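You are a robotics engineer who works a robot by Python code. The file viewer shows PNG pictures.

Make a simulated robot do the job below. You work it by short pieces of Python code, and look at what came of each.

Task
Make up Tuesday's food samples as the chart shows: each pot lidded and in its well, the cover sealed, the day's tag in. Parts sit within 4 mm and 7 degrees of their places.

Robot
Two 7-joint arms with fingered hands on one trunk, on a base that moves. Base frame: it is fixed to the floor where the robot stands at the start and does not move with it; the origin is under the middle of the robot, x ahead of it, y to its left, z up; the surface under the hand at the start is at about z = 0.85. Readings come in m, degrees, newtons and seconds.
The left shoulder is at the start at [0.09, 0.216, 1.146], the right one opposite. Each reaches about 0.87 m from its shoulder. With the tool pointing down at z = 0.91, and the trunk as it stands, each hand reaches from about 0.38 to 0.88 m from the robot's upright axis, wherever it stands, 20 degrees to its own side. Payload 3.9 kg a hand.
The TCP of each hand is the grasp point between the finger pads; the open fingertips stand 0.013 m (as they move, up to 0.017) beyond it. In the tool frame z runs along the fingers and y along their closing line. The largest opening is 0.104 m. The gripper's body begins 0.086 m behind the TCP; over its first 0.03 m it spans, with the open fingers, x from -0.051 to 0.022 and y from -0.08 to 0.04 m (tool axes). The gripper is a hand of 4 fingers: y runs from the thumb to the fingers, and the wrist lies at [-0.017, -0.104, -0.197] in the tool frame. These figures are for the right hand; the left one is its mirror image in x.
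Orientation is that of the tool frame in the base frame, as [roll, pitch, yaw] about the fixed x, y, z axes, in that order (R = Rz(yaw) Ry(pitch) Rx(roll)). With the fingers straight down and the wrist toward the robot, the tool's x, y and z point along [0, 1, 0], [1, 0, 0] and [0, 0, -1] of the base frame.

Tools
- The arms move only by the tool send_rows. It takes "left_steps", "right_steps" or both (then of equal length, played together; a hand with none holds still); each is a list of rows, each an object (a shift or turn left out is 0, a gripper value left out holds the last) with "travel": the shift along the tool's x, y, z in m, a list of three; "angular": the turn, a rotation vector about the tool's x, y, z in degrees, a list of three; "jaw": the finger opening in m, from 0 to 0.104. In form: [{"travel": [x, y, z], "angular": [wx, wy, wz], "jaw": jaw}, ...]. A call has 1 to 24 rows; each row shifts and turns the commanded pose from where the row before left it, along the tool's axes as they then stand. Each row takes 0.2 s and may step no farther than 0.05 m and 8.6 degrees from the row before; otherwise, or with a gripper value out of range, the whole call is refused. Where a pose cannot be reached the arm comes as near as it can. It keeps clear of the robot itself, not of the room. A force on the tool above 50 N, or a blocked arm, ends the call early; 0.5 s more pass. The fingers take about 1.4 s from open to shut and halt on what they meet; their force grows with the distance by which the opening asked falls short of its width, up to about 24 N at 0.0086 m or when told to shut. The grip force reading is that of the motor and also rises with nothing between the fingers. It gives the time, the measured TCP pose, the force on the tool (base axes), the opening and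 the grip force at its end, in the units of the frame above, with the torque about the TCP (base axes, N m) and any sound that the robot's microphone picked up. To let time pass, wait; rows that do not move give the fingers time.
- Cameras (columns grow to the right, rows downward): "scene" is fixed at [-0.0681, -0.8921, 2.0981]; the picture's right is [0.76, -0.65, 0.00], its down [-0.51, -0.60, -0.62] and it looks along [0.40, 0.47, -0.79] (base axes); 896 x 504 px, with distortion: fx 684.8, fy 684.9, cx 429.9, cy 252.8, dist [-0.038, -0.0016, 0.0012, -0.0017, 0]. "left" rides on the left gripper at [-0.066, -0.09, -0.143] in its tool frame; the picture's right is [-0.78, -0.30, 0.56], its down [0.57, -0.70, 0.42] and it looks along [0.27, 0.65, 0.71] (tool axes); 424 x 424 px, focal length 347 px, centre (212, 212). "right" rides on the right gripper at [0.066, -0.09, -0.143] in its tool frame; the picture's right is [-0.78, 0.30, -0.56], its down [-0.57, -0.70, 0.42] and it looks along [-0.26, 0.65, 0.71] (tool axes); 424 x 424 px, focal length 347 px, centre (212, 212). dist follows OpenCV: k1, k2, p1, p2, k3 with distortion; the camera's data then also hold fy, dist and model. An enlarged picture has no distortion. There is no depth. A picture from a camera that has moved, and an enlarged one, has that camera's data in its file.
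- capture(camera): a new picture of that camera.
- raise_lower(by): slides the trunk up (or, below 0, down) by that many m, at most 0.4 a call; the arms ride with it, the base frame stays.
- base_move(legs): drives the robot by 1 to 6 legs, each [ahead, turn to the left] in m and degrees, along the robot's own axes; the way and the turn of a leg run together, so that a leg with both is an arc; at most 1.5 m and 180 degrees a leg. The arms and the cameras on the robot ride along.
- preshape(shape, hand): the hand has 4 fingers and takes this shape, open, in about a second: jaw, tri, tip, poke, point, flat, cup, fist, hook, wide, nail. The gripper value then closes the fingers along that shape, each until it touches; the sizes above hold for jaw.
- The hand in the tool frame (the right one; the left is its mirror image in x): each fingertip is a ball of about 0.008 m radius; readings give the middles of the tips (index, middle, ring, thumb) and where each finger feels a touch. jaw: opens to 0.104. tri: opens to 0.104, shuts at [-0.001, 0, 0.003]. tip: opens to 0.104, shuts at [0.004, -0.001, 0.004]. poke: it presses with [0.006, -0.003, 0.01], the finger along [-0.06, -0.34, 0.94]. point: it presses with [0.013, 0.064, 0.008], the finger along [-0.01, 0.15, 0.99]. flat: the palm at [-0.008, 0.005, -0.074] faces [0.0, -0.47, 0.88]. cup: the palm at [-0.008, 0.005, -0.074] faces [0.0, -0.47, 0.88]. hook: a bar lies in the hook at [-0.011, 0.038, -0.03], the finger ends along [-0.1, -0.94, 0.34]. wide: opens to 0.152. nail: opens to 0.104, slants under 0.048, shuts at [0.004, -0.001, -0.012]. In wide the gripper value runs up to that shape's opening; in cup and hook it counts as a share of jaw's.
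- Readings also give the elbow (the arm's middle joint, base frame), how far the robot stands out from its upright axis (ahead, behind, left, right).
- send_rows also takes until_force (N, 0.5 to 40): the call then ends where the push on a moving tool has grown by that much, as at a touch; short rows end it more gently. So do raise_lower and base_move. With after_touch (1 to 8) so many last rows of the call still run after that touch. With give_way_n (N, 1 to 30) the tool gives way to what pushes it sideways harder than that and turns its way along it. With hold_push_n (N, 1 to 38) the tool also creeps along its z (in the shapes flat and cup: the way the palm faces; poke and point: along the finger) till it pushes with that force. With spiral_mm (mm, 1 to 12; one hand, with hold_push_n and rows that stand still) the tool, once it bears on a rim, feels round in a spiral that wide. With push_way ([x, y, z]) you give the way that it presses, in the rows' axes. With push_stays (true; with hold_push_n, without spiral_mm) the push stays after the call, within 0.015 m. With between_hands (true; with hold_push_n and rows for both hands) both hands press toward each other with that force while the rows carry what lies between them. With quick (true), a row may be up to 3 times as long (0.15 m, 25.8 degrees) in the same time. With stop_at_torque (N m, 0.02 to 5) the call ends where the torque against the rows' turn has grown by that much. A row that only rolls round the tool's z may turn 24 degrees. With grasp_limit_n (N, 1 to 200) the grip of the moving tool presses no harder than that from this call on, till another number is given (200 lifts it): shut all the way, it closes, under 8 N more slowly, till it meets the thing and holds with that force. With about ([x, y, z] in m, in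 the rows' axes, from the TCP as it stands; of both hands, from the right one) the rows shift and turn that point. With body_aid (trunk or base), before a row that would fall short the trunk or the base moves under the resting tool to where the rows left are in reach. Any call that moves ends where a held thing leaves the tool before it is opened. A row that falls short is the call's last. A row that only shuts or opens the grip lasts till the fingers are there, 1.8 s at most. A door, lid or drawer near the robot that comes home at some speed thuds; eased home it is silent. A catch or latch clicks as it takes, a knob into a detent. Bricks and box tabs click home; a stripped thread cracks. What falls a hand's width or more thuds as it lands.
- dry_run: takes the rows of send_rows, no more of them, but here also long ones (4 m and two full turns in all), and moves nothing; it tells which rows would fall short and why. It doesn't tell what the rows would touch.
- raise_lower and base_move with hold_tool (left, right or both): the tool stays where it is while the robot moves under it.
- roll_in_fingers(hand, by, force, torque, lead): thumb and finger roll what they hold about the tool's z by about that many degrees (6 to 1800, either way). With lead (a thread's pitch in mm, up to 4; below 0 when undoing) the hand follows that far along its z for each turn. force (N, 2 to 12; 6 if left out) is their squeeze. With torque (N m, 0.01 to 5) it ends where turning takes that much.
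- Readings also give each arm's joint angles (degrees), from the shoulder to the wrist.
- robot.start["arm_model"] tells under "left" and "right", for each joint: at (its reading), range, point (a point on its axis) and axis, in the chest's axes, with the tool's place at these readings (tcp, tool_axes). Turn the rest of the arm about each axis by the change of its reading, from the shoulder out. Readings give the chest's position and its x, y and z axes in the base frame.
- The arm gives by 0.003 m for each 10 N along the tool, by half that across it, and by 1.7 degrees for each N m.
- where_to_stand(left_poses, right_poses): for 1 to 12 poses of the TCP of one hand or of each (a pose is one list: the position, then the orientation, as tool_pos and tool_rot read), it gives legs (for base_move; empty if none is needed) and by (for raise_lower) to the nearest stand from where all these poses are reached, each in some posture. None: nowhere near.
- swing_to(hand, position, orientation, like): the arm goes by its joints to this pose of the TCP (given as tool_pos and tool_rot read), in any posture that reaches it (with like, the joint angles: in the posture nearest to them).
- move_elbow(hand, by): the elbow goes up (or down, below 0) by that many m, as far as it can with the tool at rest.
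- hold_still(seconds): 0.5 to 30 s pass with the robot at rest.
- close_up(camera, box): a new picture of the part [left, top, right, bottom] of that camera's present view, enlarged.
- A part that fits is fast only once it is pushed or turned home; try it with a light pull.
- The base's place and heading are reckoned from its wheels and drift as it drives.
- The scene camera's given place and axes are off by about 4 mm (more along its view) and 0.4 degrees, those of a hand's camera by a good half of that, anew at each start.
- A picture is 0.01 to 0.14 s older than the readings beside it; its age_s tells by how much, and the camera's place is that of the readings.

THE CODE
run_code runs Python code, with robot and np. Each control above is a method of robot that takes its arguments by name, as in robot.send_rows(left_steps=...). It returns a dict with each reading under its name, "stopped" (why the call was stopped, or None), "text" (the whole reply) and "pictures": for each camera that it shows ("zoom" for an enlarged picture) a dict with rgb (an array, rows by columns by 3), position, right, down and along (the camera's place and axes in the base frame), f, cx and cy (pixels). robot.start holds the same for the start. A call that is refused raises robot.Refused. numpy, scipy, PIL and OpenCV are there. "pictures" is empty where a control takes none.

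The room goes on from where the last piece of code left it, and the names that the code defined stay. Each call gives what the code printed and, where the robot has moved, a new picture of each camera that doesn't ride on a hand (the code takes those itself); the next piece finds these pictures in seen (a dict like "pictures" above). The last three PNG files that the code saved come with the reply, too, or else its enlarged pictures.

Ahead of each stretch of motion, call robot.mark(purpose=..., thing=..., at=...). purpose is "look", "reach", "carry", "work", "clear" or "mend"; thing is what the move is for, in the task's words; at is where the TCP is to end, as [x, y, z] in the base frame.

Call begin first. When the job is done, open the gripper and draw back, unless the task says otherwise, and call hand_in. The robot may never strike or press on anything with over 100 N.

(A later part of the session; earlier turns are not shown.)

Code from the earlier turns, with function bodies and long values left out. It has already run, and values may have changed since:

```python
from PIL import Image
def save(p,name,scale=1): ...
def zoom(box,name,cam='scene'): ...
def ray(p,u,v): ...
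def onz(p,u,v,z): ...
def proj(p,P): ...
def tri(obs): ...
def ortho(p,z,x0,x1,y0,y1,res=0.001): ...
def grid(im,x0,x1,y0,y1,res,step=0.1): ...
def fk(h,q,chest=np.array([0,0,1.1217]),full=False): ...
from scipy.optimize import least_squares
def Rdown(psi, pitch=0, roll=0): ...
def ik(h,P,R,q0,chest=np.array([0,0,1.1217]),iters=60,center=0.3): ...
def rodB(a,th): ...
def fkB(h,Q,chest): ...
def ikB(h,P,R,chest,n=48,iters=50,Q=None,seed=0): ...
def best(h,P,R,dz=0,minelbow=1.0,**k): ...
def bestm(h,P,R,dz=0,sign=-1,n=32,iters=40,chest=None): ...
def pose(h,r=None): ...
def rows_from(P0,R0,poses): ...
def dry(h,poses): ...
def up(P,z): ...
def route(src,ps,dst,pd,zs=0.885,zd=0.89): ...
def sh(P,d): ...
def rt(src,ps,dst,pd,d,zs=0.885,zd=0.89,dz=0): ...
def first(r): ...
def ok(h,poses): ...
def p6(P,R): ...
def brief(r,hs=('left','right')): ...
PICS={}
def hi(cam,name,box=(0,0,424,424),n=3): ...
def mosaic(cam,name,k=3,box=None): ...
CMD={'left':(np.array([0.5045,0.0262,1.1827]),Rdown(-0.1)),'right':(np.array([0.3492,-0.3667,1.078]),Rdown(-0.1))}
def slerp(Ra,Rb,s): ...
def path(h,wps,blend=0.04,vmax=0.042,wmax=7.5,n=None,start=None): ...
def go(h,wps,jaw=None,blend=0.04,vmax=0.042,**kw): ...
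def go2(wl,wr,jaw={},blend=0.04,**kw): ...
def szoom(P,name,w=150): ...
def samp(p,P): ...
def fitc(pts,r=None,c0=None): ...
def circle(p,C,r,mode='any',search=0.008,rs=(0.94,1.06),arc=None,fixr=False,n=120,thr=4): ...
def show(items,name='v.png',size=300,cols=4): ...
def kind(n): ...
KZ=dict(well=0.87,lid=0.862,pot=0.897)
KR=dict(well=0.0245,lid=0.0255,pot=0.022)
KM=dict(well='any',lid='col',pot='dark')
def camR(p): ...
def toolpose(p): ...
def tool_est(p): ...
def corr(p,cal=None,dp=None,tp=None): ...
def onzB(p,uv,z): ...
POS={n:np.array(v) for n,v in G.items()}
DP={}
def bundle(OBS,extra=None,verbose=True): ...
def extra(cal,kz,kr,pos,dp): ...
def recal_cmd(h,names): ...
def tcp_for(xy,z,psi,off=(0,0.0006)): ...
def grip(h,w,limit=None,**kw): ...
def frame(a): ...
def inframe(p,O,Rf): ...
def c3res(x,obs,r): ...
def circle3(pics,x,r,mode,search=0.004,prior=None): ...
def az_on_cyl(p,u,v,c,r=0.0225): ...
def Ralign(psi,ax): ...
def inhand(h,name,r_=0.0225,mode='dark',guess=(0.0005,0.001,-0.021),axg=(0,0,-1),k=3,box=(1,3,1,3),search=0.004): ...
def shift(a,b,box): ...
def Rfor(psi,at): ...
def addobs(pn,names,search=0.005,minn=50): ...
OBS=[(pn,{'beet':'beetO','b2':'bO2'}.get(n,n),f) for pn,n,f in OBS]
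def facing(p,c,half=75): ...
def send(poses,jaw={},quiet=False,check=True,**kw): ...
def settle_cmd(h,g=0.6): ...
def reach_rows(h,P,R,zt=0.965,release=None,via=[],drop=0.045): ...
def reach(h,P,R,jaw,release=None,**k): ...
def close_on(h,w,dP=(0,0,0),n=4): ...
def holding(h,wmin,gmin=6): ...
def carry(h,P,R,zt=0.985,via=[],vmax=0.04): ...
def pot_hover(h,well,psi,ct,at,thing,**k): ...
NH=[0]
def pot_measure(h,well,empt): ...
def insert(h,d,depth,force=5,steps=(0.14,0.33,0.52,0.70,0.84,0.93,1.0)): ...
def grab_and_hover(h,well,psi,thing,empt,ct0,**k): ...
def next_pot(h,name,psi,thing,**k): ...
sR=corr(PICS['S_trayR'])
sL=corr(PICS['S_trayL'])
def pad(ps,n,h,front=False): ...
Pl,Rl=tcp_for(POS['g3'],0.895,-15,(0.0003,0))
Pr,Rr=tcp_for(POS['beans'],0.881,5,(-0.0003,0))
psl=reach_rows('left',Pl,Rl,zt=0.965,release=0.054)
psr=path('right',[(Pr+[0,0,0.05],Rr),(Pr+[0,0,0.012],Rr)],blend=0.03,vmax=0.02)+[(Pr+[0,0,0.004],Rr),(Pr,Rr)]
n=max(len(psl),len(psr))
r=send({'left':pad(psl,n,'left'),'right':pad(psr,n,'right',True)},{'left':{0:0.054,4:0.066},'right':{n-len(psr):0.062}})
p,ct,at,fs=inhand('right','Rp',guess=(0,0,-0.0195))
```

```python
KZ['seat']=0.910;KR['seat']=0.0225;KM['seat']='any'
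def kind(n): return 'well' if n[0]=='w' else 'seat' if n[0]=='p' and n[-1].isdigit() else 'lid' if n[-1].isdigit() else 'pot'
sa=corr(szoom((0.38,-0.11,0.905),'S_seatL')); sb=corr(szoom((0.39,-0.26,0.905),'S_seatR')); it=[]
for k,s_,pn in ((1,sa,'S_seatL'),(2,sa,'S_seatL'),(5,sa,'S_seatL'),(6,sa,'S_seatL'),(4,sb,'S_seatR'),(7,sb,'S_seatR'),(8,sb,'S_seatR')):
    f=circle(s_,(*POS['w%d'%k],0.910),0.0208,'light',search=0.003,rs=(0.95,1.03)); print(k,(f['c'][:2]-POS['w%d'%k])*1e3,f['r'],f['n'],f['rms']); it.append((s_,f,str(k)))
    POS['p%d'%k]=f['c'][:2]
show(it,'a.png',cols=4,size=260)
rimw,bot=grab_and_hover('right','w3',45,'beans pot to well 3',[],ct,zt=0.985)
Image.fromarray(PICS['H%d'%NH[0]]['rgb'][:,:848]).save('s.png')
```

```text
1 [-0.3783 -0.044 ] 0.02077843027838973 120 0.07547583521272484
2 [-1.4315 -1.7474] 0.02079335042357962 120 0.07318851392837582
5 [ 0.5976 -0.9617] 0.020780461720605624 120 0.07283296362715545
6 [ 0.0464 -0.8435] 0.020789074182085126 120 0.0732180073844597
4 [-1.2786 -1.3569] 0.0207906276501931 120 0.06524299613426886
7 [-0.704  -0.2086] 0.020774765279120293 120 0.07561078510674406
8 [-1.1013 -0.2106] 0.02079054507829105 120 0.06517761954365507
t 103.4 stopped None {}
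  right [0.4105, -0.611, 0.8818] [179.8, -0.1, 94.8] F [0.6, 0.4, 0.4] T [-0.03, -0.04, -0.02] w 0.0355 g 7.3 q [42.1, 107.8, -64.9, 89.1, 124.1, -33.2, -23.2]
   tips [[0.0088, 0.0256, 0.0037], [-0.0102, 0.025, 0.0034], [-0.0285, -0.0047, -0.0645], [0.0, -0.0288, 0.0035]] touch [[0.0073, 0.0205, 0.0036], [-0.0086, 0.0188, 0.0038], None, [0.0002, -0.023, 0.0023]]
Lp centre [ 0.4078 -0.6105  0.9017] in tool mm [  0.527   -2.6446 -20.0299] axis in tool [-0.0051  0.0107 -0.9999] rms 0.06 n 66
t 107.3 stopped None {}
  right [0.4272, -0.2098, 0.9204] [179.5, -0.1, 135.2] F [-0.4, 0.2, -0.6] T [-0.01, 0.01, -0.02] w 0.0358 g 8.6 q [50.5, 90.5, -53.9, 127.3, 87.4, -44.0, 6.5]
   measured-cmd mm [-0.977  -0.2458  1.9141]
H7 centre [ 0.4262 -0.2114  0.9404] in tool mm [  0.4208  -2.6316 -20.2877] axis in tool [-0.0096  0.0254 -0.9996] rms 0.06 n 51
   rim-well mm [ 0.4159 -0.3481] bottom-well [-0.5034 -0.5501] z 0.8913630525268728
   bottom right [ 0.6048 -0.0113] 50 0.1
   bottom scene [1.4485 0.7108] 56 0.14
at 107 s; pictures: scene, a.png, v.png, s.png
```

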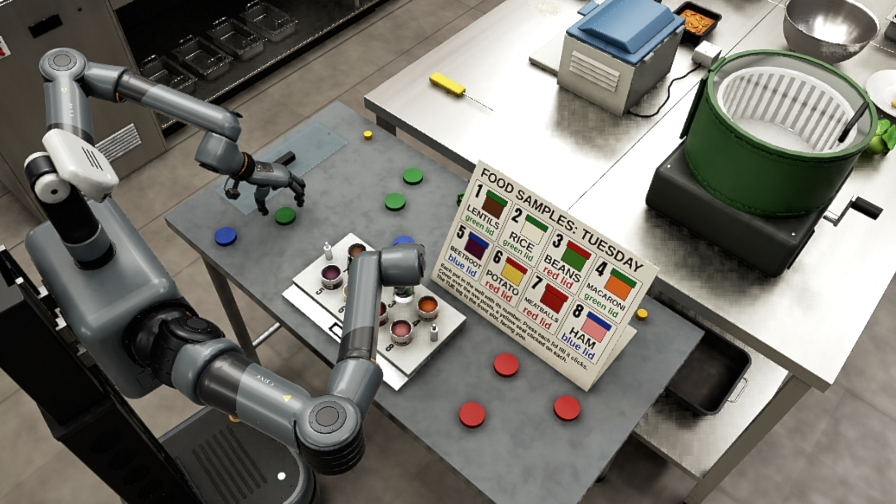

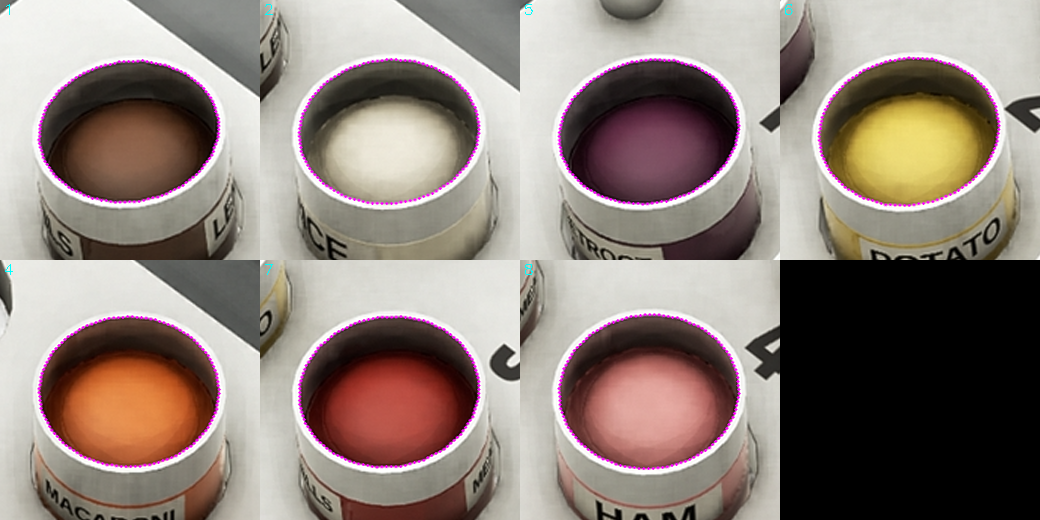

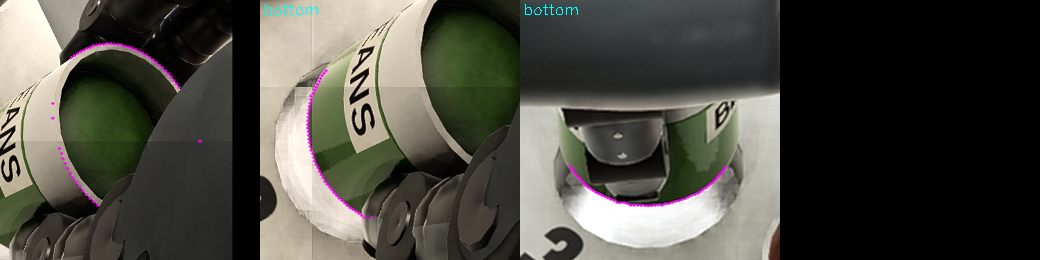

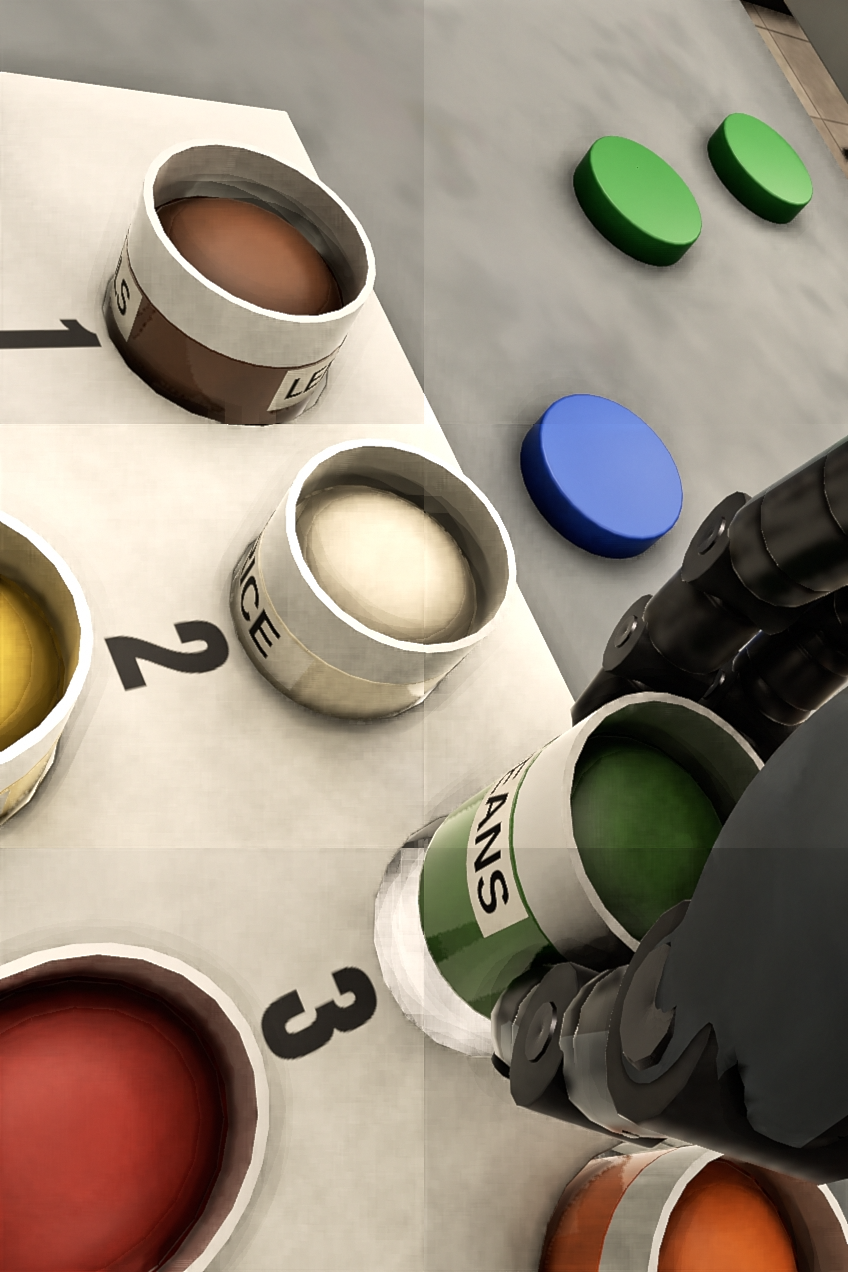

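```python
KZ['seat']=0.909;KR['seat']=0.0208;KM['seat']='light'
it=addobs('S_seatL',['p1','p2','p5','p6'])+addobs('S_seatR',['p4','p7','p8'])+addobs('H7',['p1','p2','p7','g2'],search=0.004)
bundle(OBS,extra)
p=corr(PICS['H7'],dp=DP['H7'])
fw=circle(p,(*POS['w3'],KZ['well']),KR['well'],'dark',search=0.002,arc=facing(p,POS['w3'],60),n=60,fixr=True,thr=2); print('w3 arc',(fw['c'][:2]-POS['w3'])*1e3,fw['n'],fw['rms'])
Pt,Rt=p['tool']; rimw=Pt+Rt@np.array([0.0005,-0.0026,-0.0201]); print('rim',(rimw[:2]-POS['w3'])*1e3,rimw[2])
for p_ in (p,corr(PICS['S_t'])):
    f=circle(p_,(*POS['w3'],rimw[2]-0.048),0.0223,'light',search=0.003,arc=facing(p_,POS['w3'],65),n=60,fixr=True); print((f['c'][:2]-POS['w3'])*1e3)
show(it[7:]+[(p,fw,'w3')],cols=5,size=260)
```

```text
S_seatL p1 d mm [0.4008 0.6914] r 20.80 120 0.08 
S_seatL p2 d mm [0.4069 0.6337] r 20.81 120 0.07 
S_seatL p5 d mm [0.3357 0.6795] r 20.80 120 0.07 
S_seatL p6 d mm [0.342  0.6219] r 20.80 120 0.07 
S_seatR p4 d mm [0.4238 0.5148] r 20.81 120 0.06 
S_seatR p7 d mm [0.3467 0.5666] r 20.79 120 0.08 
S_seatR p8 d mm [0.357  0.5066] r 20.81 120 0.07 
H7 p1 d mm [-0.4973  0.1836] r 20.79 120 0.07 
H7 p2 d mm [-0.3654  0.0693] r 20.81 120 0.06 
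H7 p7 d mm [-0.4764 -0.0976] r 20.84 57 0.06 
H7 g2 d mm [-0.8491 -0.354 ] r 24.95 103 0.14 
scene [-0.3337 -1.0236 -0.1946] [0.0822 0.1442 0.1145] sd [1.5362 1.2346 1.523 ]
left [-0.3604  1.234   0.2697] [ 0.031   0.0461 -0.0228] sd [0.4427 0.4584 0.6796]
right [-1.2279  3.9186  1.9748] [ 0.029  -0.0992  0.0991] sd [0.469  0.5399 0.74  ]
{'lid': (np.float64(0.8617), np.float64(0.0008), np.float64(0.02499)), 'pot': (np.float64(0.9004), np.float64(0.0007), np.float64(0.02251)), 'seat': (np.float64(0.9085), np.float64(0.0009), np.float64(0.0208)), 'well': (np.float64(0.8761), np.float64(0.0007), np.float64(0.02354))}
{'b1': (0.2165, 0.1972), 'bO2': (0.5236, -0.0958), 'beans': (0.411, -0.6099), 'beetO': (0.6248, -0.0804), 'g1': (0.6765, 0.0647), 'g2': (0.5879, 0.0257), 'g3': (0.3584, 0.1607), 'ham': (0.4975, 0.0057), 'lentils': (0.582, 0.1581), 'mac': (0.3942, 0.0581), 'meat': (0.2438, 0.0374), 'p1': (0.4068, -0.0722), 'p2': (0.4156, -0.1433), 'p4': (0.4355, -0.2816), 'p5': (0.3286, -0.0844), 'p6': (0.3379, -0.1536), 'p7': (0.347, -0.2223), 'p8': (0.3564, -0.2917), 'r1': (0.4838, -0.4723), 'r3': (0.5084, -0.6184), 'rice': (0.4685, 0.1436), 'w1': (0.4069, -0.0728), 'w2': (0.4167, -0.142), 'w3': (0.4266, -0.2113), 'w4': (0.4364, -0.2806), 'w5': (0.3277, -0.084), 'w6': (0.3376, -0.1533), 'w7': (0.3474, -0.2226), 'w8': (0.3572, -0.2919)}
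cost 84.39096705496277
H1 [-0.2991  0.2575  0.0558] [ 0.0025  0.0025 -0.0046]
H2 [-0.4572 -0.036  -0.4797] [ 0.0181  0.0146 -0.0245]
H3 [-0.0196 -0.3921  0.3335] [-0.0309 -0.0048  0.0129]
H7 [ 0.4932 -0.0794  0.057 ] [-0.0005  0.0005 -0.0235]
L1 [-0.3956  0.1707 -0.0856] [0.0479 0.0159 0.0174]
L12 [ 0.062  -0.0054  0.2912] [-0.0321  0.0017 -0.0004]
L2 [ 0.5775 -0.0488 -0.1703] [-0.0016 -0.0048  0.0011]
R1 [0.2934 0.0215 0.0335] [0.0009 0.0043 0.028 ]
R2 [-0.2514  0.1221 -0.0334] [-0.0056  0.0007 -0.0152]
w3 arc [ 0.0323 -0.2268] 49 0.13581326320084475
rim [ 0.1329 -0.1312] 0.9402237110934888
[0.6064 0.2834]
[ 0.8212 -0.1384]
at 107 s; pictures: v.png
```

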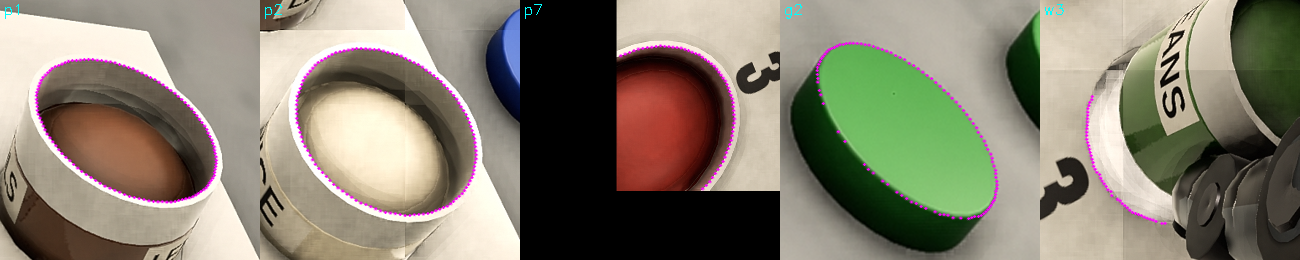

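```python
r=insert('right',(-0.0004,0.0),0.031)
assert r['right_tool_pos'][2]<0.893
Pr,Rr=tcp_for(POS['r1'],0.895,15,(-0.0003,-0.001))
robot.mark(purpose='reach',thing='red lid (right hand), green lid (left hand)',at=Pr.tolist())
psr=reach_rows('right',Pr,Rr,zt=0.97,release=0.054)
Pl,Rl=tcp_for(POS['g3'],0.868,-15,(0.0003,0))
psl=path('left',[(Pl,Rl)],vmax=0.008)
n=len(psr)
r=send({'left':pad(psl,n,'left',True),'right':psr},{'right':{0:0.054,4:0.066}})
settle_cmd('left');settle_cmd('right')
p,ct,at,fs=inhand('left','Lp',r_=0.025,mode='col',guess=(0,0,0.006))
Image.fromarray(p['rgb'][424:,424:]).save('l.png'); show(fs,cols=1,size=400)
```

```text
t 109.2 stopped None {}
  right [0.4289, -0.2091, 0.8903] [179.5, -0.1, 135.2] F [-0.1, 0.2, 0.4] T [0.02, -0.03, -0.02] w 0.0358 g 8.3 q [47.7, 88.6, -56.0, 126.6, 82.5, -41.4, 7.4]
t 113.2 stopped None {}
  left [0.3591, 0.1601, 0.8685] [179.7, 0.1, 74.9] F [-1.3, -0.2, 0.2] T [0.04, 0.01, 0.03] w 0.0648 g 0.1 q [83.0, 89.2, -91.5, 130.1, -121.3, 46.0, -120.0]
  right [0.4852, -0.4717, 0.8946] [-179.9, 0.0, 105.3] F [-0.4, -1.1, 0.0] T [0.02, 0.02, 0.01] w 0.0656 g 0.1 q [43.5, 97.2, -55.4, 98.7, 99.7, -38.3, -2.8]
   measured-cmd mm [ 0.7354 -0.3527  0.5   ]
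   measured-cmd mm [ 0.5358  0.0512 -0.4   ]
Lp centre [0.3582 0.1607 0.8613] in tool mm [ 0.6895 -0.3771  7.9575] axis in tool [-0.013   0.0086 -0.9999] rms 0.07 n 85
at 113 s; pictures: scene, l.png, v.png
```

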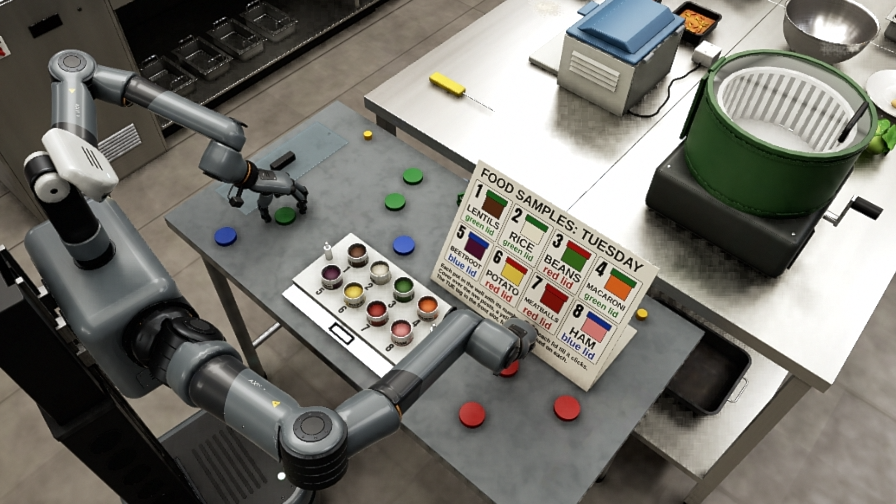

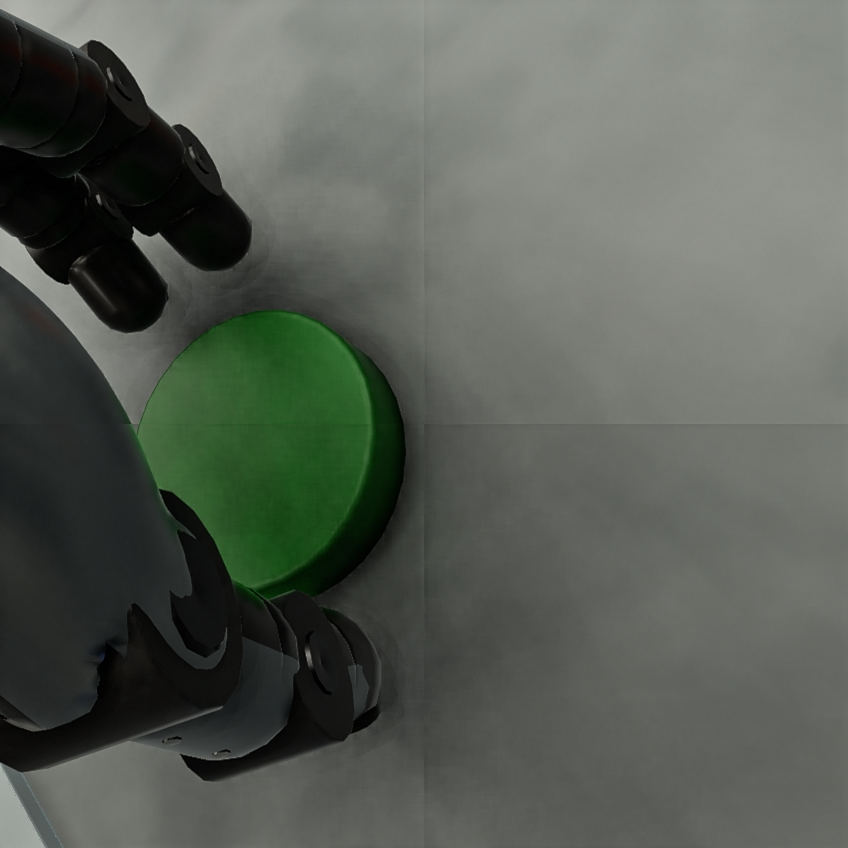

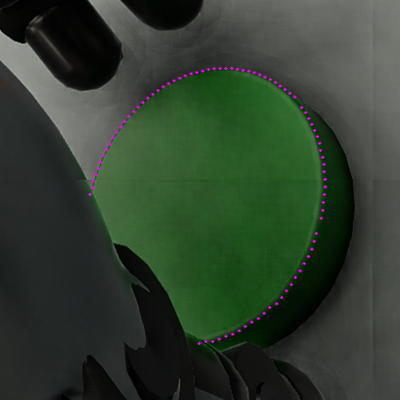

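```python
P0,R0_=CMD['left']
robot.mark(purpose='reach',thing='green lid',at=[float(P0[0]),float(P0[1]),0.862])
r=send({'left':[(P0+[0,0.0004,-z],R0_) for z in (0.003,0.005,0.0065,0.008,0.009)]},{'left':0.057},until_force=2.5)
print(r['left_fingertips'],r.get('left_touch'))
r=close_on('left',0.041,(0,0,0.0003 if r['stopped'] else 0),n=4); print(r.get('left_mean force'))
p,ct,at,fs=inhand('left','Lp',r_=0.025,mode='col',guess=(0,0,0.0))
Image.fromarray(p['rgb'][424:,424:]).save('l.png')
```

```text
t 114.7 stopped stopped in row 5 (left hand): the force on the tool changed by as much as was asked; the commanded pose now lies on the row's line, as far along as the tool got {}
  left [0.358, 0.1607, 0.8634] [179.7, 0.1, 74.9] F [-0.3, -0.1, 0.4] T [0.01, 0.01, 0.01] w 0.0572 g 0.1 q [82.2, 88.8, -91.7, 130.0, -122.5, 45.8, -119.3]
[[-0.0102, 0.0363, 0.0041], [0.0113, 0.0359, 0.0042], [0.0301, -0.0063, -0.0541], [-0.0005, -0.0378, 0.0037]] None
t 116.0 stopped None {}
  left [0.358, 0.1607, 0.8636] [179.8, 0.0, 74.9] F [-0.3, -0.4, 1.0] T [0.01, 0.03, 0.02] w 0.0422 g 7.3 q [82.3, 88.8, -91.7, 130.0, -122.4, 45.8, -119.4]
   tips [[-0.009, 0.0289, 0.0036], [0.0108, 0.029, 0.0048], [0.03, -0.0076, -0.0587], [0.0003, -0.03, 0.003]] touch [[-0.0075, 0.024, 0.0038], [0.0102, 0.0238, 0.0041], None, [0.0004, -0.0245, 0.0041]]
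[-0.05, -0.21, 0.69]
Lp centre [0.3592 0.1613 0.8619] in tool mm [1.0969 0.983  2.6518] axis in tool [-0.015   0.0017 -0.9999] rms 0.08 n 62
at 116 s; pictures: scene, l.png
```

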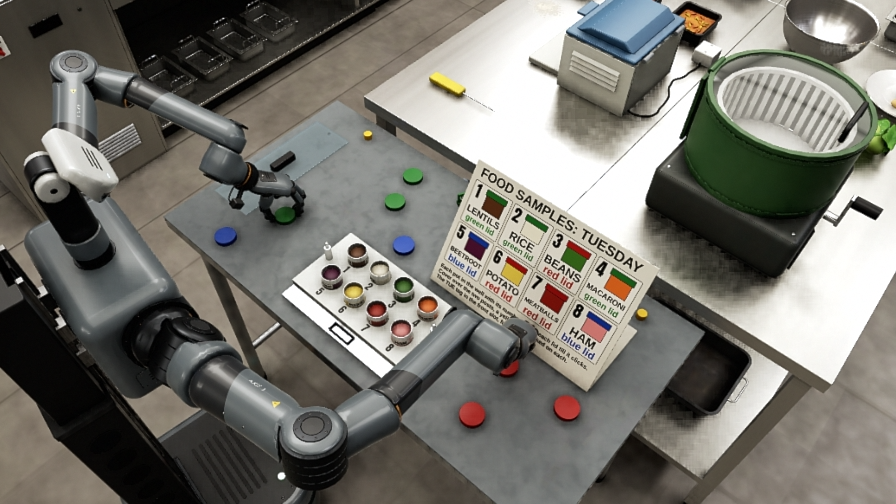

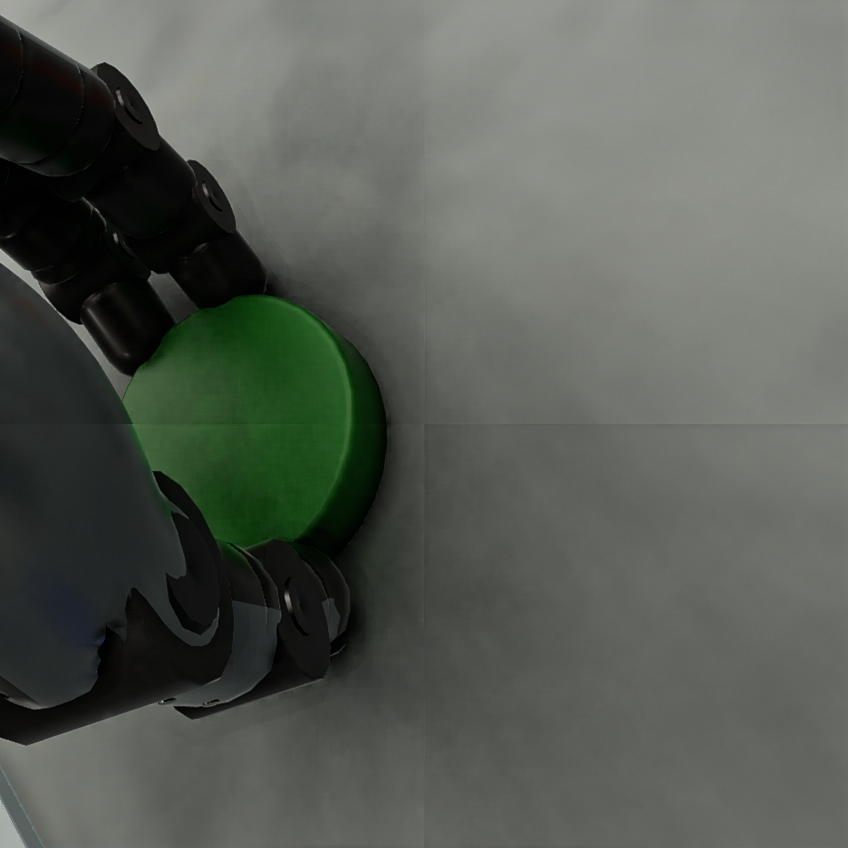

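```python
P0,R0_=CMD['left']
robot.mark(purpose='carry',thing='green lid to the macaroni pot',at=[0.4355,-0.2816,0.914])
r=go('left',[(P0+[0,0,0.025],R0_)],vmax=0.012); print(r['left_fingertips'],r.get('left_touch'))
p,ct,at,fs=inhand('left','Lp',r_=0.025,mode='col',guess=(0.001,0.001,0.002))
Image.fromarray(p['rgb'][424:,424:]).save('l.png')
save(szoom((0.358,0.161,0.885),'S_t'),'s.png')
```

```text
t 117.2 stopped None {}
  left [0.3595, 0.1618, 0.8889] [179.6, 0.0, 74.9] F [-0.4, 0.4, 0.2] T [-0.01, -0.02, 0.03] w 0.043 g 5.3 q [84.5, 91.4, -90.1, 130.7, -117.0, 46.9, -123.2]
[[-0.009, 0.0289, 0.0036], [0.0111, 0.0283, 0.0049], [0.0306, -0.0054, -0.0638], [0.0009, -0.0319, 0.0028]] [[-0.0084, 0.0232, 0.0042], [0.0082, 0.0226, 0.0043], None, [0.0006, -0.0254, 0.0026]]
Lp centre [0.3605 0.1628 0.8851] in tool mm [1.3742 0.8633 3.635 ] axis in tool [-0.0142 -0.0006 -0.9999] rms 0.10 n 63
at 117 s; pictures: scene, l.png, s.png
```

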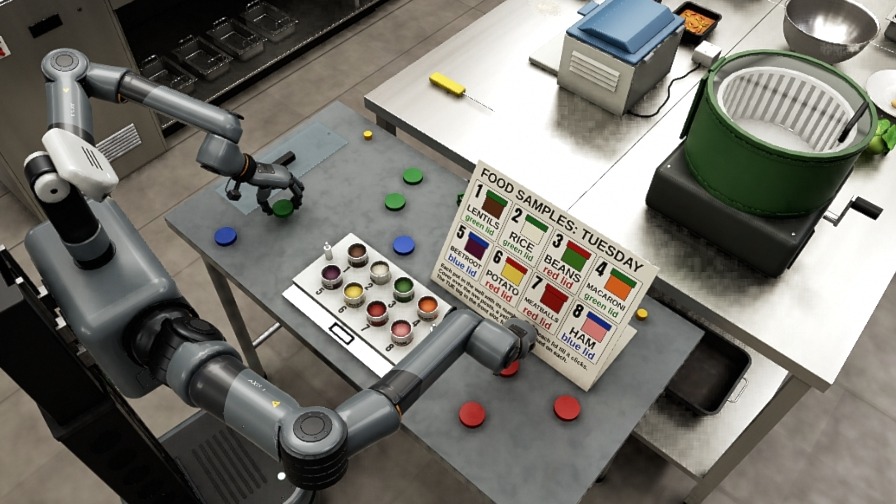

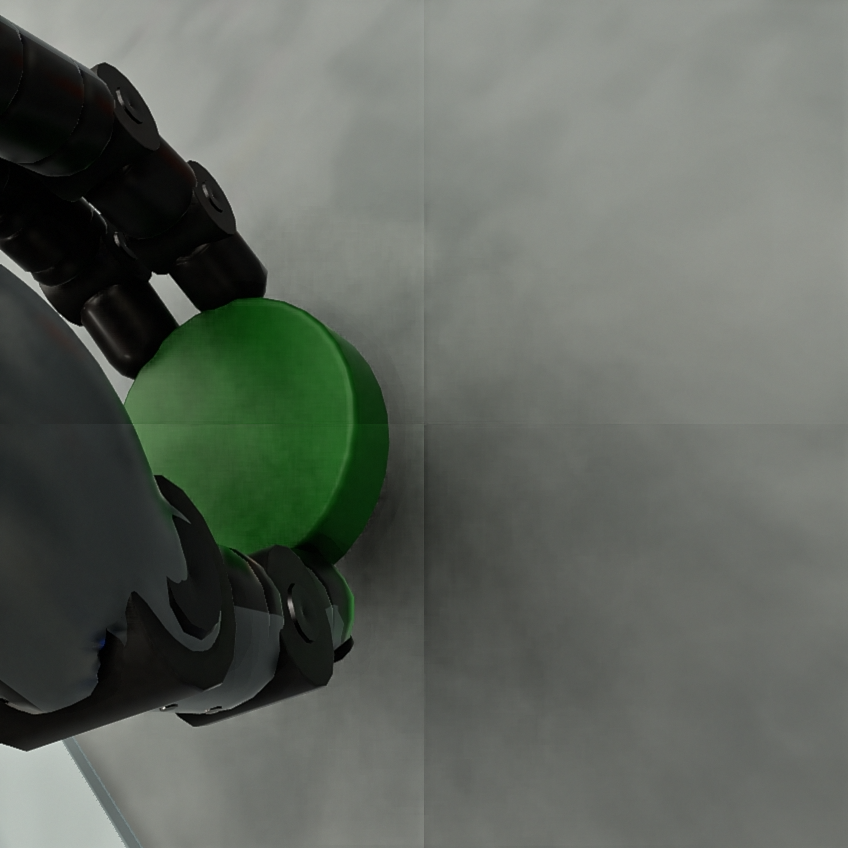

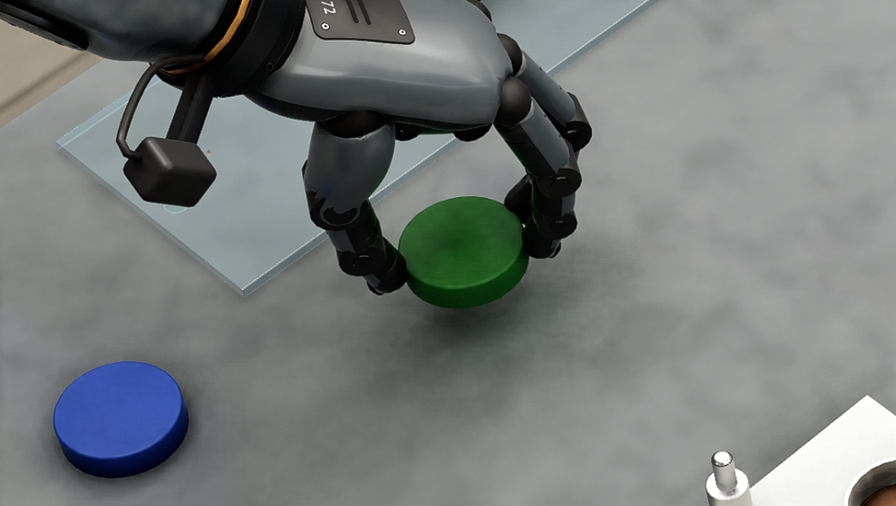

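```python
def lid_hover(h,k,psi,ct,thing,zt=0.965,**kw):
    R=Rdown(psi); P=np.r_[POS['p%d'%k],0.9275]-R@np.array(ct)
    robot.mark(purpose='carry',thing=thing,at=[float(P[0]),float(P[1]),0.914])
    return carry(h,P,R,zt=zt,**kw)
def lid_measure(h,k,others):
    NH[0]+=1; pn='H%d'%NH[0]; c=POS['p%d'%k]
    p,ct,at,fs=inhand(h,pn,r_=0.025,mode='col',box=(0,3,1,3),guess=(0,0,0.003)); it=list(fs)
    Pt,Rt=p['tool']; top=Pt+Rt@ct; ps=corr(szoom((*c,0.92),'S_t')); off=[]
    for n in others:
        u,v=proj(p,np.r_[POS[n],KZ['seat']])
        if not(0<v<1272 and (424<u<1272 if h=='left' else 0<u<848)): continue
        try: f=circle(p,(*POS[n],KZ['seat']),KR['seat'],'light',search=0.003,rs=(0.98,1.02))
        except Exception: continue
        print('   ',n,(f['c'][:2]-POS[n])*1e3,round(f['r']*1e3,2),f['n'],round(f['rms'],2))
        if f['n']>70 and f['rms']<0.12: it.append((p,f,n)); off.append(f['c'][:2]-POS[n])
    print('    lid top - pot (hand only) mm',(top[:2]-c)*1e3,'z',top[2],'axis',Rt@at)
    res={}
    for p_ in (p,ps):
        try:
            f=circle(p_,top,0.025,'col',search=0.003,fixr=True); it.append((p_,f,'lid')); res[p_['cam']]=f
            print('    lid top',p_['cam'],(f['c'][:2]-c)*1e3,f['n'],round(f['rms'],2))
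            f=circle(p_,(*c,KZ['seat']-0.015),0.0225,'dark',search=0.002,arc=facing(p_,c,60),n=60,fixr=True,thr=2); it.append((p_,f,'collar'))
            print('    collar',p_['cam'],(f['c'][:2]-c)*1e3,f['n'],round(f['rms'],2))
        except Exception as e: print('    fail',p_['cam'])
    if len(res)==2:
        a=Rt@at; s=least_squares(c3res,[*top,a[0]/a[2],a[1]/a[2]],args=([(p,res[h]['uv']),(ps,res['scene']['uv'])],0.025),x_scale=[1e-3]*3+[0.02]*2,loss='cauchy',f_scale=0.15)
        print('    both views: mm',(s.x[:2]-c)*1e3,'z',s.x[2],'tilt',s.x[3:],'rms',s.fun.std())
    show(it,cols=4,size=260); save(ps,'s.png')
    return top,Rt@at
r=lid_hover('left',2,-28,(0.0008,0.0003,0.003),'green lid to the rice pot')
print(r['left_fingertips'],r.get('left_touch'))
top,a=lid_measure('left',2,['p4','p7','p8'])
```

```text
t 120.6 stopped None {}
  left [0.4162, -0.1421, 0.931] [179.8, -0.1, 62.1] F [0.5, -0.4, -0.3] T [0.02, -0.02, 0.02] w 0.0433 g 6.7 q [97.6, 32.7, -83.9, 90.8, -110.3, 58.9, -120.3]
   measured-cmd mm [1.207 1.744 0.5  ]
[[-0.009, 0.0289, 0.0036], [0.0111, 0.0283, 0.0049], [0.0306, -0.0054, -0.0638], [0.0009, -0.0319, 0.0028]] [[-0.007, 0.0235, 0.0038], [0.0103, 0.0228, 0.0037], None, [0.0009, -0.0255, 0.0024]]
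H8 centre [ 0.4175 -0.1414  0.9282] in tool mm [1.5518 0.6055 2.9081] axis in tool [ 0.0017 -0.0015 -1.    ] rms 0.10 n 46
    p4 [ 1.1576 -0.1614] 20.9 120 0.06
    lid top - pot (hand only) mm [1.9147 1.8419] z 0.928228430811734 axis [-0.0038  0.0017  1.    ]
    lid top left [1.9517 1.8382] 47 0.11
    collar left [-0.367  0.266] 35 0.12
    lid top scene [0.439  1.7607] 57 0.13
    collar scene [-0.6999  0.5505] 26 0.19
    both views: mm [0.296  1.9073] z 0.9292985343818148 tilt [-0.001   0.0569] rms 0.3822232496781084
at 121 s; pictures: scene, v.png, s.png
```

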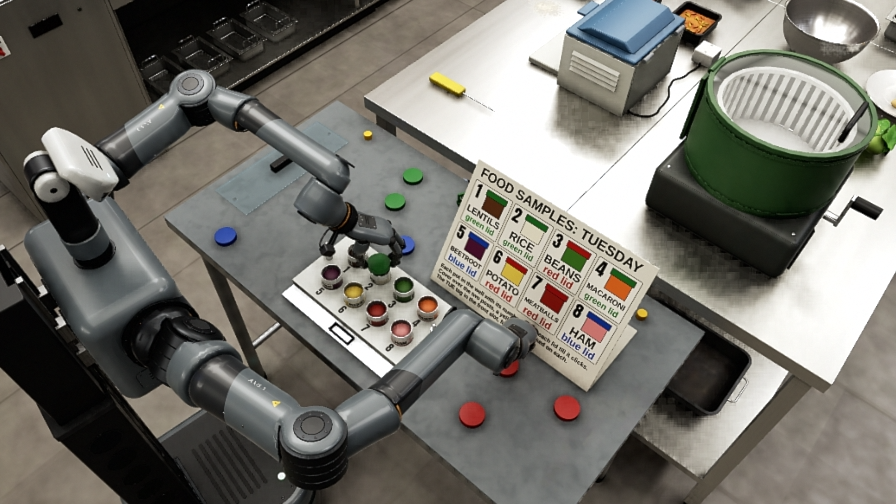

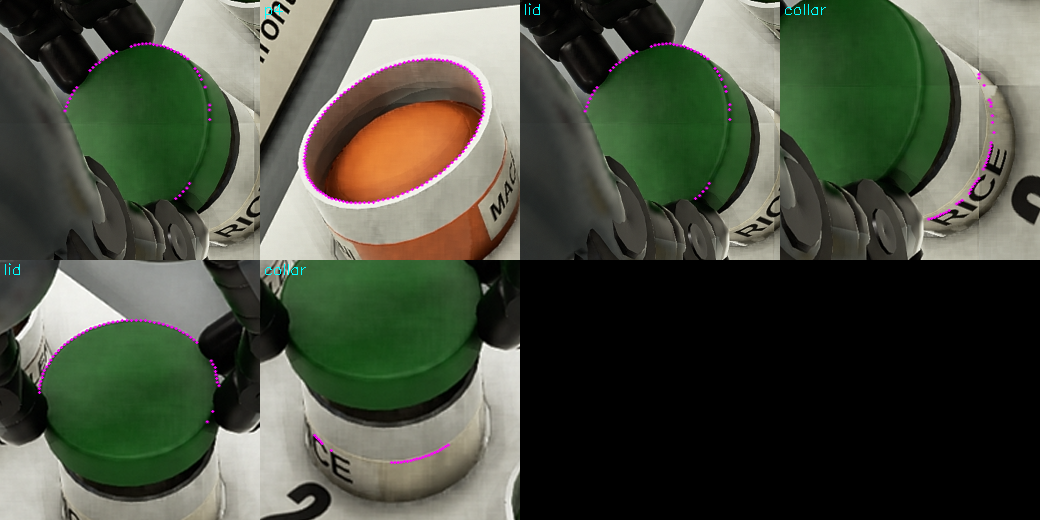

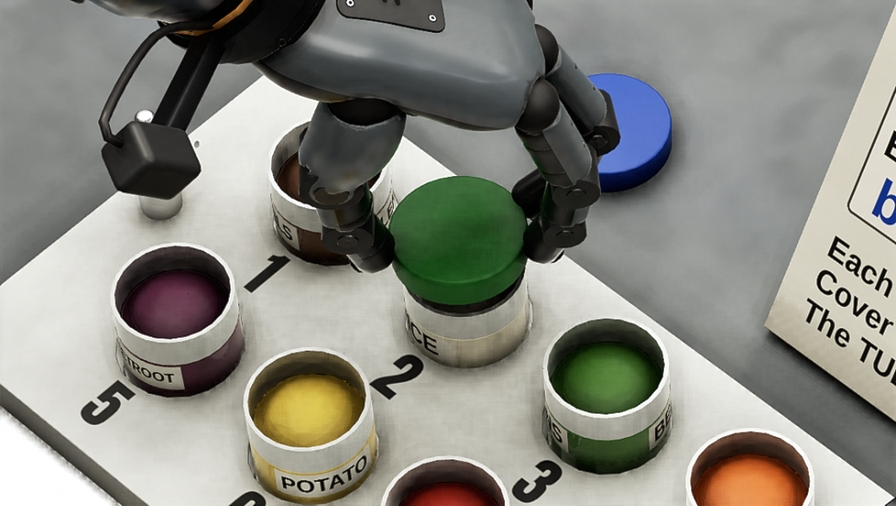

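```python
f=circle(corr(PICS['S_t']),(*POS['w3'],KZ['seat']),KR['seat'],'light',search=0.003,rs=(0.98,1.02)); POS['p3']=f['c'][:2]; print('p3',(f['c'][:2]-POS['w3'])*1e3,f['n'])
PICS['S_p3']=PICS['S_t']; OBS.append(('S_p3','p3',f))
def localize(pn,names,extra_obs=[],verbose=True):
    p=corr(PICS[pn]); obs=list(extra_obs)
    for n in names:
        k=kind(n); u,v=proj(p,np.r_[POS[n],KZ[k]])
        if not(-30<v<1300 and -30<u<1300): continue
        try: f=circle(p,(*POS[n],KZ[k]),KR[k],KM[k],search=0.003,rs=(0.98,1.02))
        except Exception: continue
        if f['n']>=45 and f['rms']<0.13 and np.linalg.norm(f['c'][:2]-POS[n])<0.0028 and abs(f['r']/KR[k]-1)<0.02: obs.append((n,f['uv'],POS[n],KZ[k],KR[k]))
    def res(dp):
        q=corr(PICS[pn],dp=dp)
        return np.concatenate([(np.linalg.norm(onzB(q,uv[::2],z)[:,:2]-c,axis=1)-r_)/0.0005 for n,uv,c,z,r_ in obs]+[dp/np.r_[[0.0006]*3,[np.radians(0.08)]*3]])
    s=least_squares(res,np.zeros(6),x_scale=1e-3,loss='soft_l1',f_scale=1.0)
    if verbose: print('    localized on',[o[0] for o in obs],s.x[:3]*1e3,np.degrees(s.x[3:]))
    return corr(PICS[pn],dp=s.x)
def cylfit(pics,top,axis,r_=0.025,hgt=0.011,mode='col',tilt_sd=0.015,search=0.003):
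    x=np.r_[top,axis[0]/axis[2],axis[1]/axis[2]]; x0=x.copy()
    for itn in range(2):
        Rf=frame([x[3],x[4],1]); obs=[]; it=[]
        for p in pics:
            q=inframe(p,x[:3],Rf); a=facing(q,(0,0),0)[0]
            for zz,arc in ((0,(a+180-80,a+180+80)),(-hgt,(a-75,a+75))):
                try: f=circle(q,(0,0,zz),r_,mode,search=search if itn==0 else 0.001,arc=arc,n=60,fixr=True,thr=2.5)
                except Exception: continue
                if f['n']>=15: obs.append((p,f['uv'],zz)); it.append((q,f,''))
        def res(x):
            Rf=frame([x[3],x[4],1])
            return np.concatenate([(np.linalg.norm(onzB(inframe(p,x[:3],Rf),uv,zz)[:,:2],axis=1)-r_)*1e3 for p,uv,zz in obs]+[(x[3:]-x0[3:])/tilt_sd*0.4,(x[:3]-x0[:3])/0.003*0.4])
        s=least_squares(res,x,x_scale=[1e-3]*3+[0.02]*2,loss='cauchy',f_scale=0.2); x=s.x
    return x,it,float(np.median(np.abs(s.fun)))
# apparent height of a lid, from ones lying on the table
for pn,n in (('R2','r3'),('H7','g2'),('S_meat','b1'),('S_trayL','bO2')):
    q=corr(PICS[pn],dp=DP.get(pn)); x,it,e=cylfit([q],np.r_[POS[n],KZ['lid']],[0,0,1.],tilt_sd=0.001); print(pn,(x[:2]-POS[n])*1e3,x[2],e,[ (i[1]['c'][:2]*1e3) for i in it])
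p=localize('H8',['p3','p4','p7','p8','p1','p6']); ps=corr(PICS['S_t'])
for pics in ([p],[ps],[p,ps]):
    x,it,e=cylfit(pics,top,a); print((x[:2]-POS['p2'])*1e3,x[2:],e)
show(it,cols=4,size=300)
```

```text
p3 [1.1958 0.4708] 120
R2 [-0.2768  0.0922] 0.8620863043184305 0.059164295083156265 [array([ 0., -0.]), array([-0.,  0.])]
H7 [1.6598 1.5714] 0.8606193894612949 0.09205731832544889 [array([0., 0.]), array([0.0274, 0.0294])]
S_meat [-0.7639 -2.7131] 0.8647160461872023 0.07566967820131845 [array([0., 0.]), array([ 0., -0.])]
S_trayL [4.014  5.5346] 0.8535204326088796 0.07266769462210311 [array([ 0., -0.]), array([0., 0.])]
    localized on ['p3', 'p4', 'p6'] [-0.5143 -0.4204 -0.7089] [ 0.0242  0.0011 -0.0025]
[-0.1426  1.3417] [ 0.9291 -0.0059  0.0041] 0.05577175760272972
[0.5476 1.884 ] [ 0.928  -0.0007  0.0029] 0.07745346975207394
[0.1101 1.3556] [ 0.9289 -0.0061  0.0064] 0.0729318817094364
at 121 s; pictures: v.png
```

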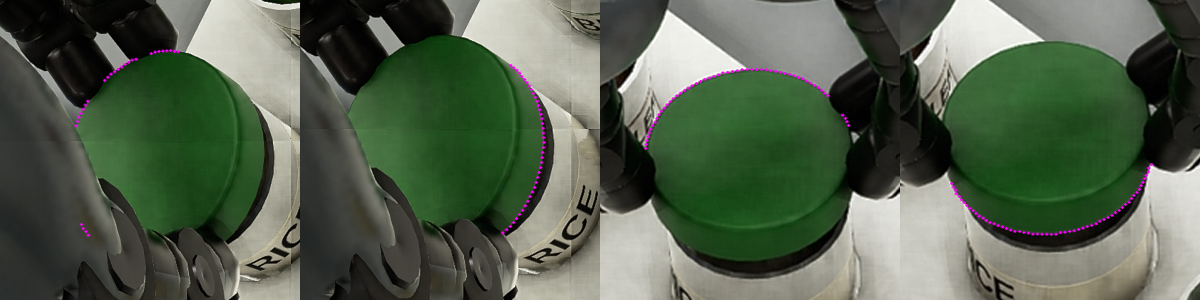

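```python
def lid_fix(h,k,guess,showit=True):
    NH[0]+=1; pn='H%d'%NH[0]; c=POS['p%d'%k]
    mosaic(h,pn,3,(0,3,1,3) if h=='left' else (0,3,0,2))
    p=localize(pn,['p%d'%j for j in range(1,9) if j!=k and j not in LIDDED]+['l%d'%j for j in LIDDED]); Pt,Rt=p['tool']
    ps=corr(szoom((*c,0.92),'S_t')); top=Pt+Rt@np.array(guess); a=Rt@np.array([0,0,-1.])
    out=[]
    for pics in ([p],[p,ps]):
        x,it,e=cylfit(pics,top,a); print('    lid-pot mm',(x[:2]-c)*1e3,'top z %.4f'%x[2],'tilt',x[3:],'med %.2f'%e,'in tool',Rt.T@(x[:3]-Pt)*1e3); out.append(x)
    if showit: show(it,cols=4,size=260); save(ps,'s.png')
    return out
LIDDED=[]
P0,R0_=CMD['left']; d=np.array([-0.0001,-0.00135,0])
r=send({'left':[(P0+d+[0,0,-z],R0_) for z in (0.004,0.0065)]})
out=lid_fix('left',2,(0.001,0.0005,0.002))
```

```text
t 121.4 stopped None {}
  left [0.4148, -0.1447, 0.9227] [179.8, -0.1, 62.1] F [0.1, -0.4, -0.3] T [0.0, 0.01, 0.01] w 0.0433 g 6.8 q [97.2, 32.1, -84.3, 90.6, -111.1, 58.5, -119.8]
    localized on ['p3', 'p4', 'p6'] [ 0.5398 -0.083   0.2177] [ 0.0098 -0.0053  0.0046]
    lid-pot mm [-0.1957 -0.5801] top z 0.9220 tilt [-0.002  0.006] med 0.06 in tool [ 0.896  -0.5392  1.4392]
    lid-pot mm [-0.1647 -0.5236] top z 0.9220 tilt [-0.0002  0.0119] med 0.06 in tool [ 0.9606 -0.5382  1.4254]
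at 121 s; pictures: scene, v.png, s.png
```

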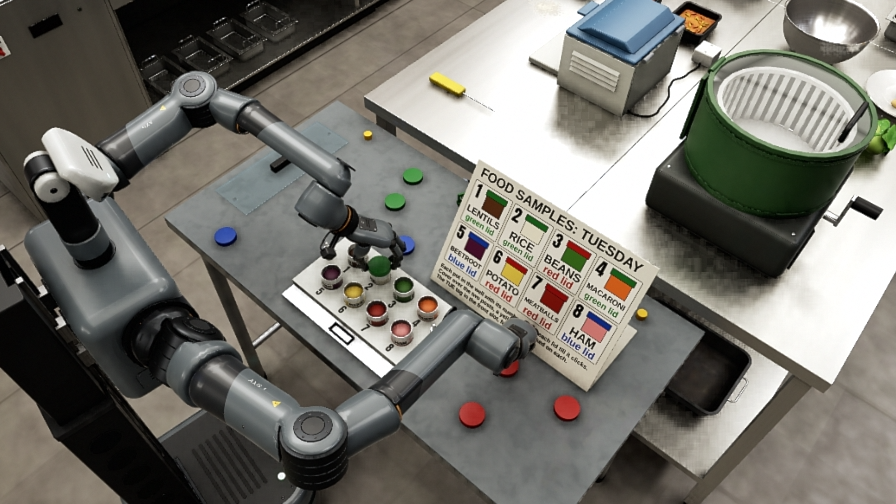

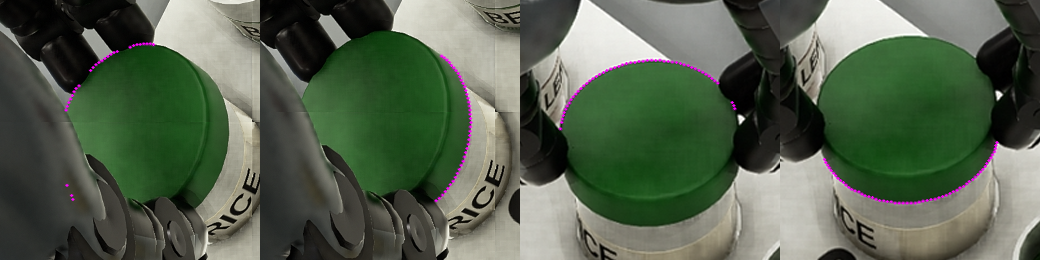

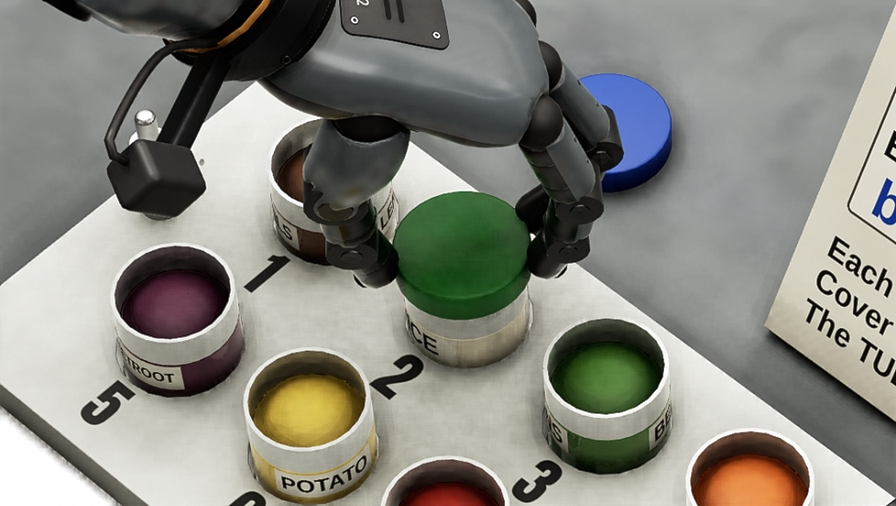

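```python
P0,R0_=CMD['left']; d=np.array([0.0001,0.0004,0])
robot.mark(purpose='work',thing='press the green lid onto the rice pot',at=[float(P0[0]),float(P0[1]),0.911])
r=send({'left':[(P0+d+[0,0,-z],R0_) for z in (0.001,0.003,0.005,0.007,0.009,0.011,0.013,0.015)]},until_force=5)
print(r['text'][:600])
out=lid_fix('left',2,(0.001,-0.0005,0.001))
```

```text
t 123.8 stopped stopped in row 8 (left hand): the force on the tool changed by as much as was asked; the commanded pose now lies on the row's line, as far along as the tool got {'heard': 'snap'}
  left [0.4159, -0.1421, 0.9129] [179.8, -0.1, 62.1] F [0.8, -0.5, 1.9] T [0.03, -0.02, 0.01] w 0.0431 g 6.3 q [96.4, 31.7, -85.0, 90.5, -112.3, 57.8, -119.1]
   SOUND heard snap
t: 123.8
left_tool_pos: [0.4159, -0.1421, 0.9129]
left_tool_rot: [179.8, -0.1, 62.1]
left_force: [0.8, -0.5, 1.9]
left_ft_torque: [0.03, -0.02, 0.01]
left_width: 0.0431
left_grip_force: 6.3
left_shape: tri
left_fingertips: [[-0.009, 0.0289, 0.0036], [0.0111, 0.0283, 0.0049], [0.0306, -0.0054, -0.0638], [-0.0001, -0.031, 0.0024]]
left_touch: [[-0.0073, 0.0224, 0.0033], [0.0101, 0.0238, 0.0039], -, [0.0004, -0.0249, 0.003]]
left_joint angles: [96.4, 31.7, -85.0, 90.5, -112.3, 57.8, -119.1]
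left_elbow: [0.2771, 0.2479, 1.1956]
right_tool_pos: [0.4852, -0.4717, 0.8947]
right_tool_rot: [180.0, 0.0,
    localized on ['p3', 'p4', 'p6'] [ 0.1572 -0.8267 -0.1425] [ 0.0147 -0.0069  0.0278]
    lid-pot mm [-0.2719  0.1689] top z 0.9122 tilt [-0.0015 -0.006 ] med 0.07 in tool [ 0.6554 -0.725   0.848 ]
    lid-pot mm [0.0091 0.1842] top z 0.9118 tilt [-0.0056 -0.0041] med 0.07 in tool [ 0.7993 -0.485   1.2366]
at 124 s; pictures: scene, v.png, s.png
```

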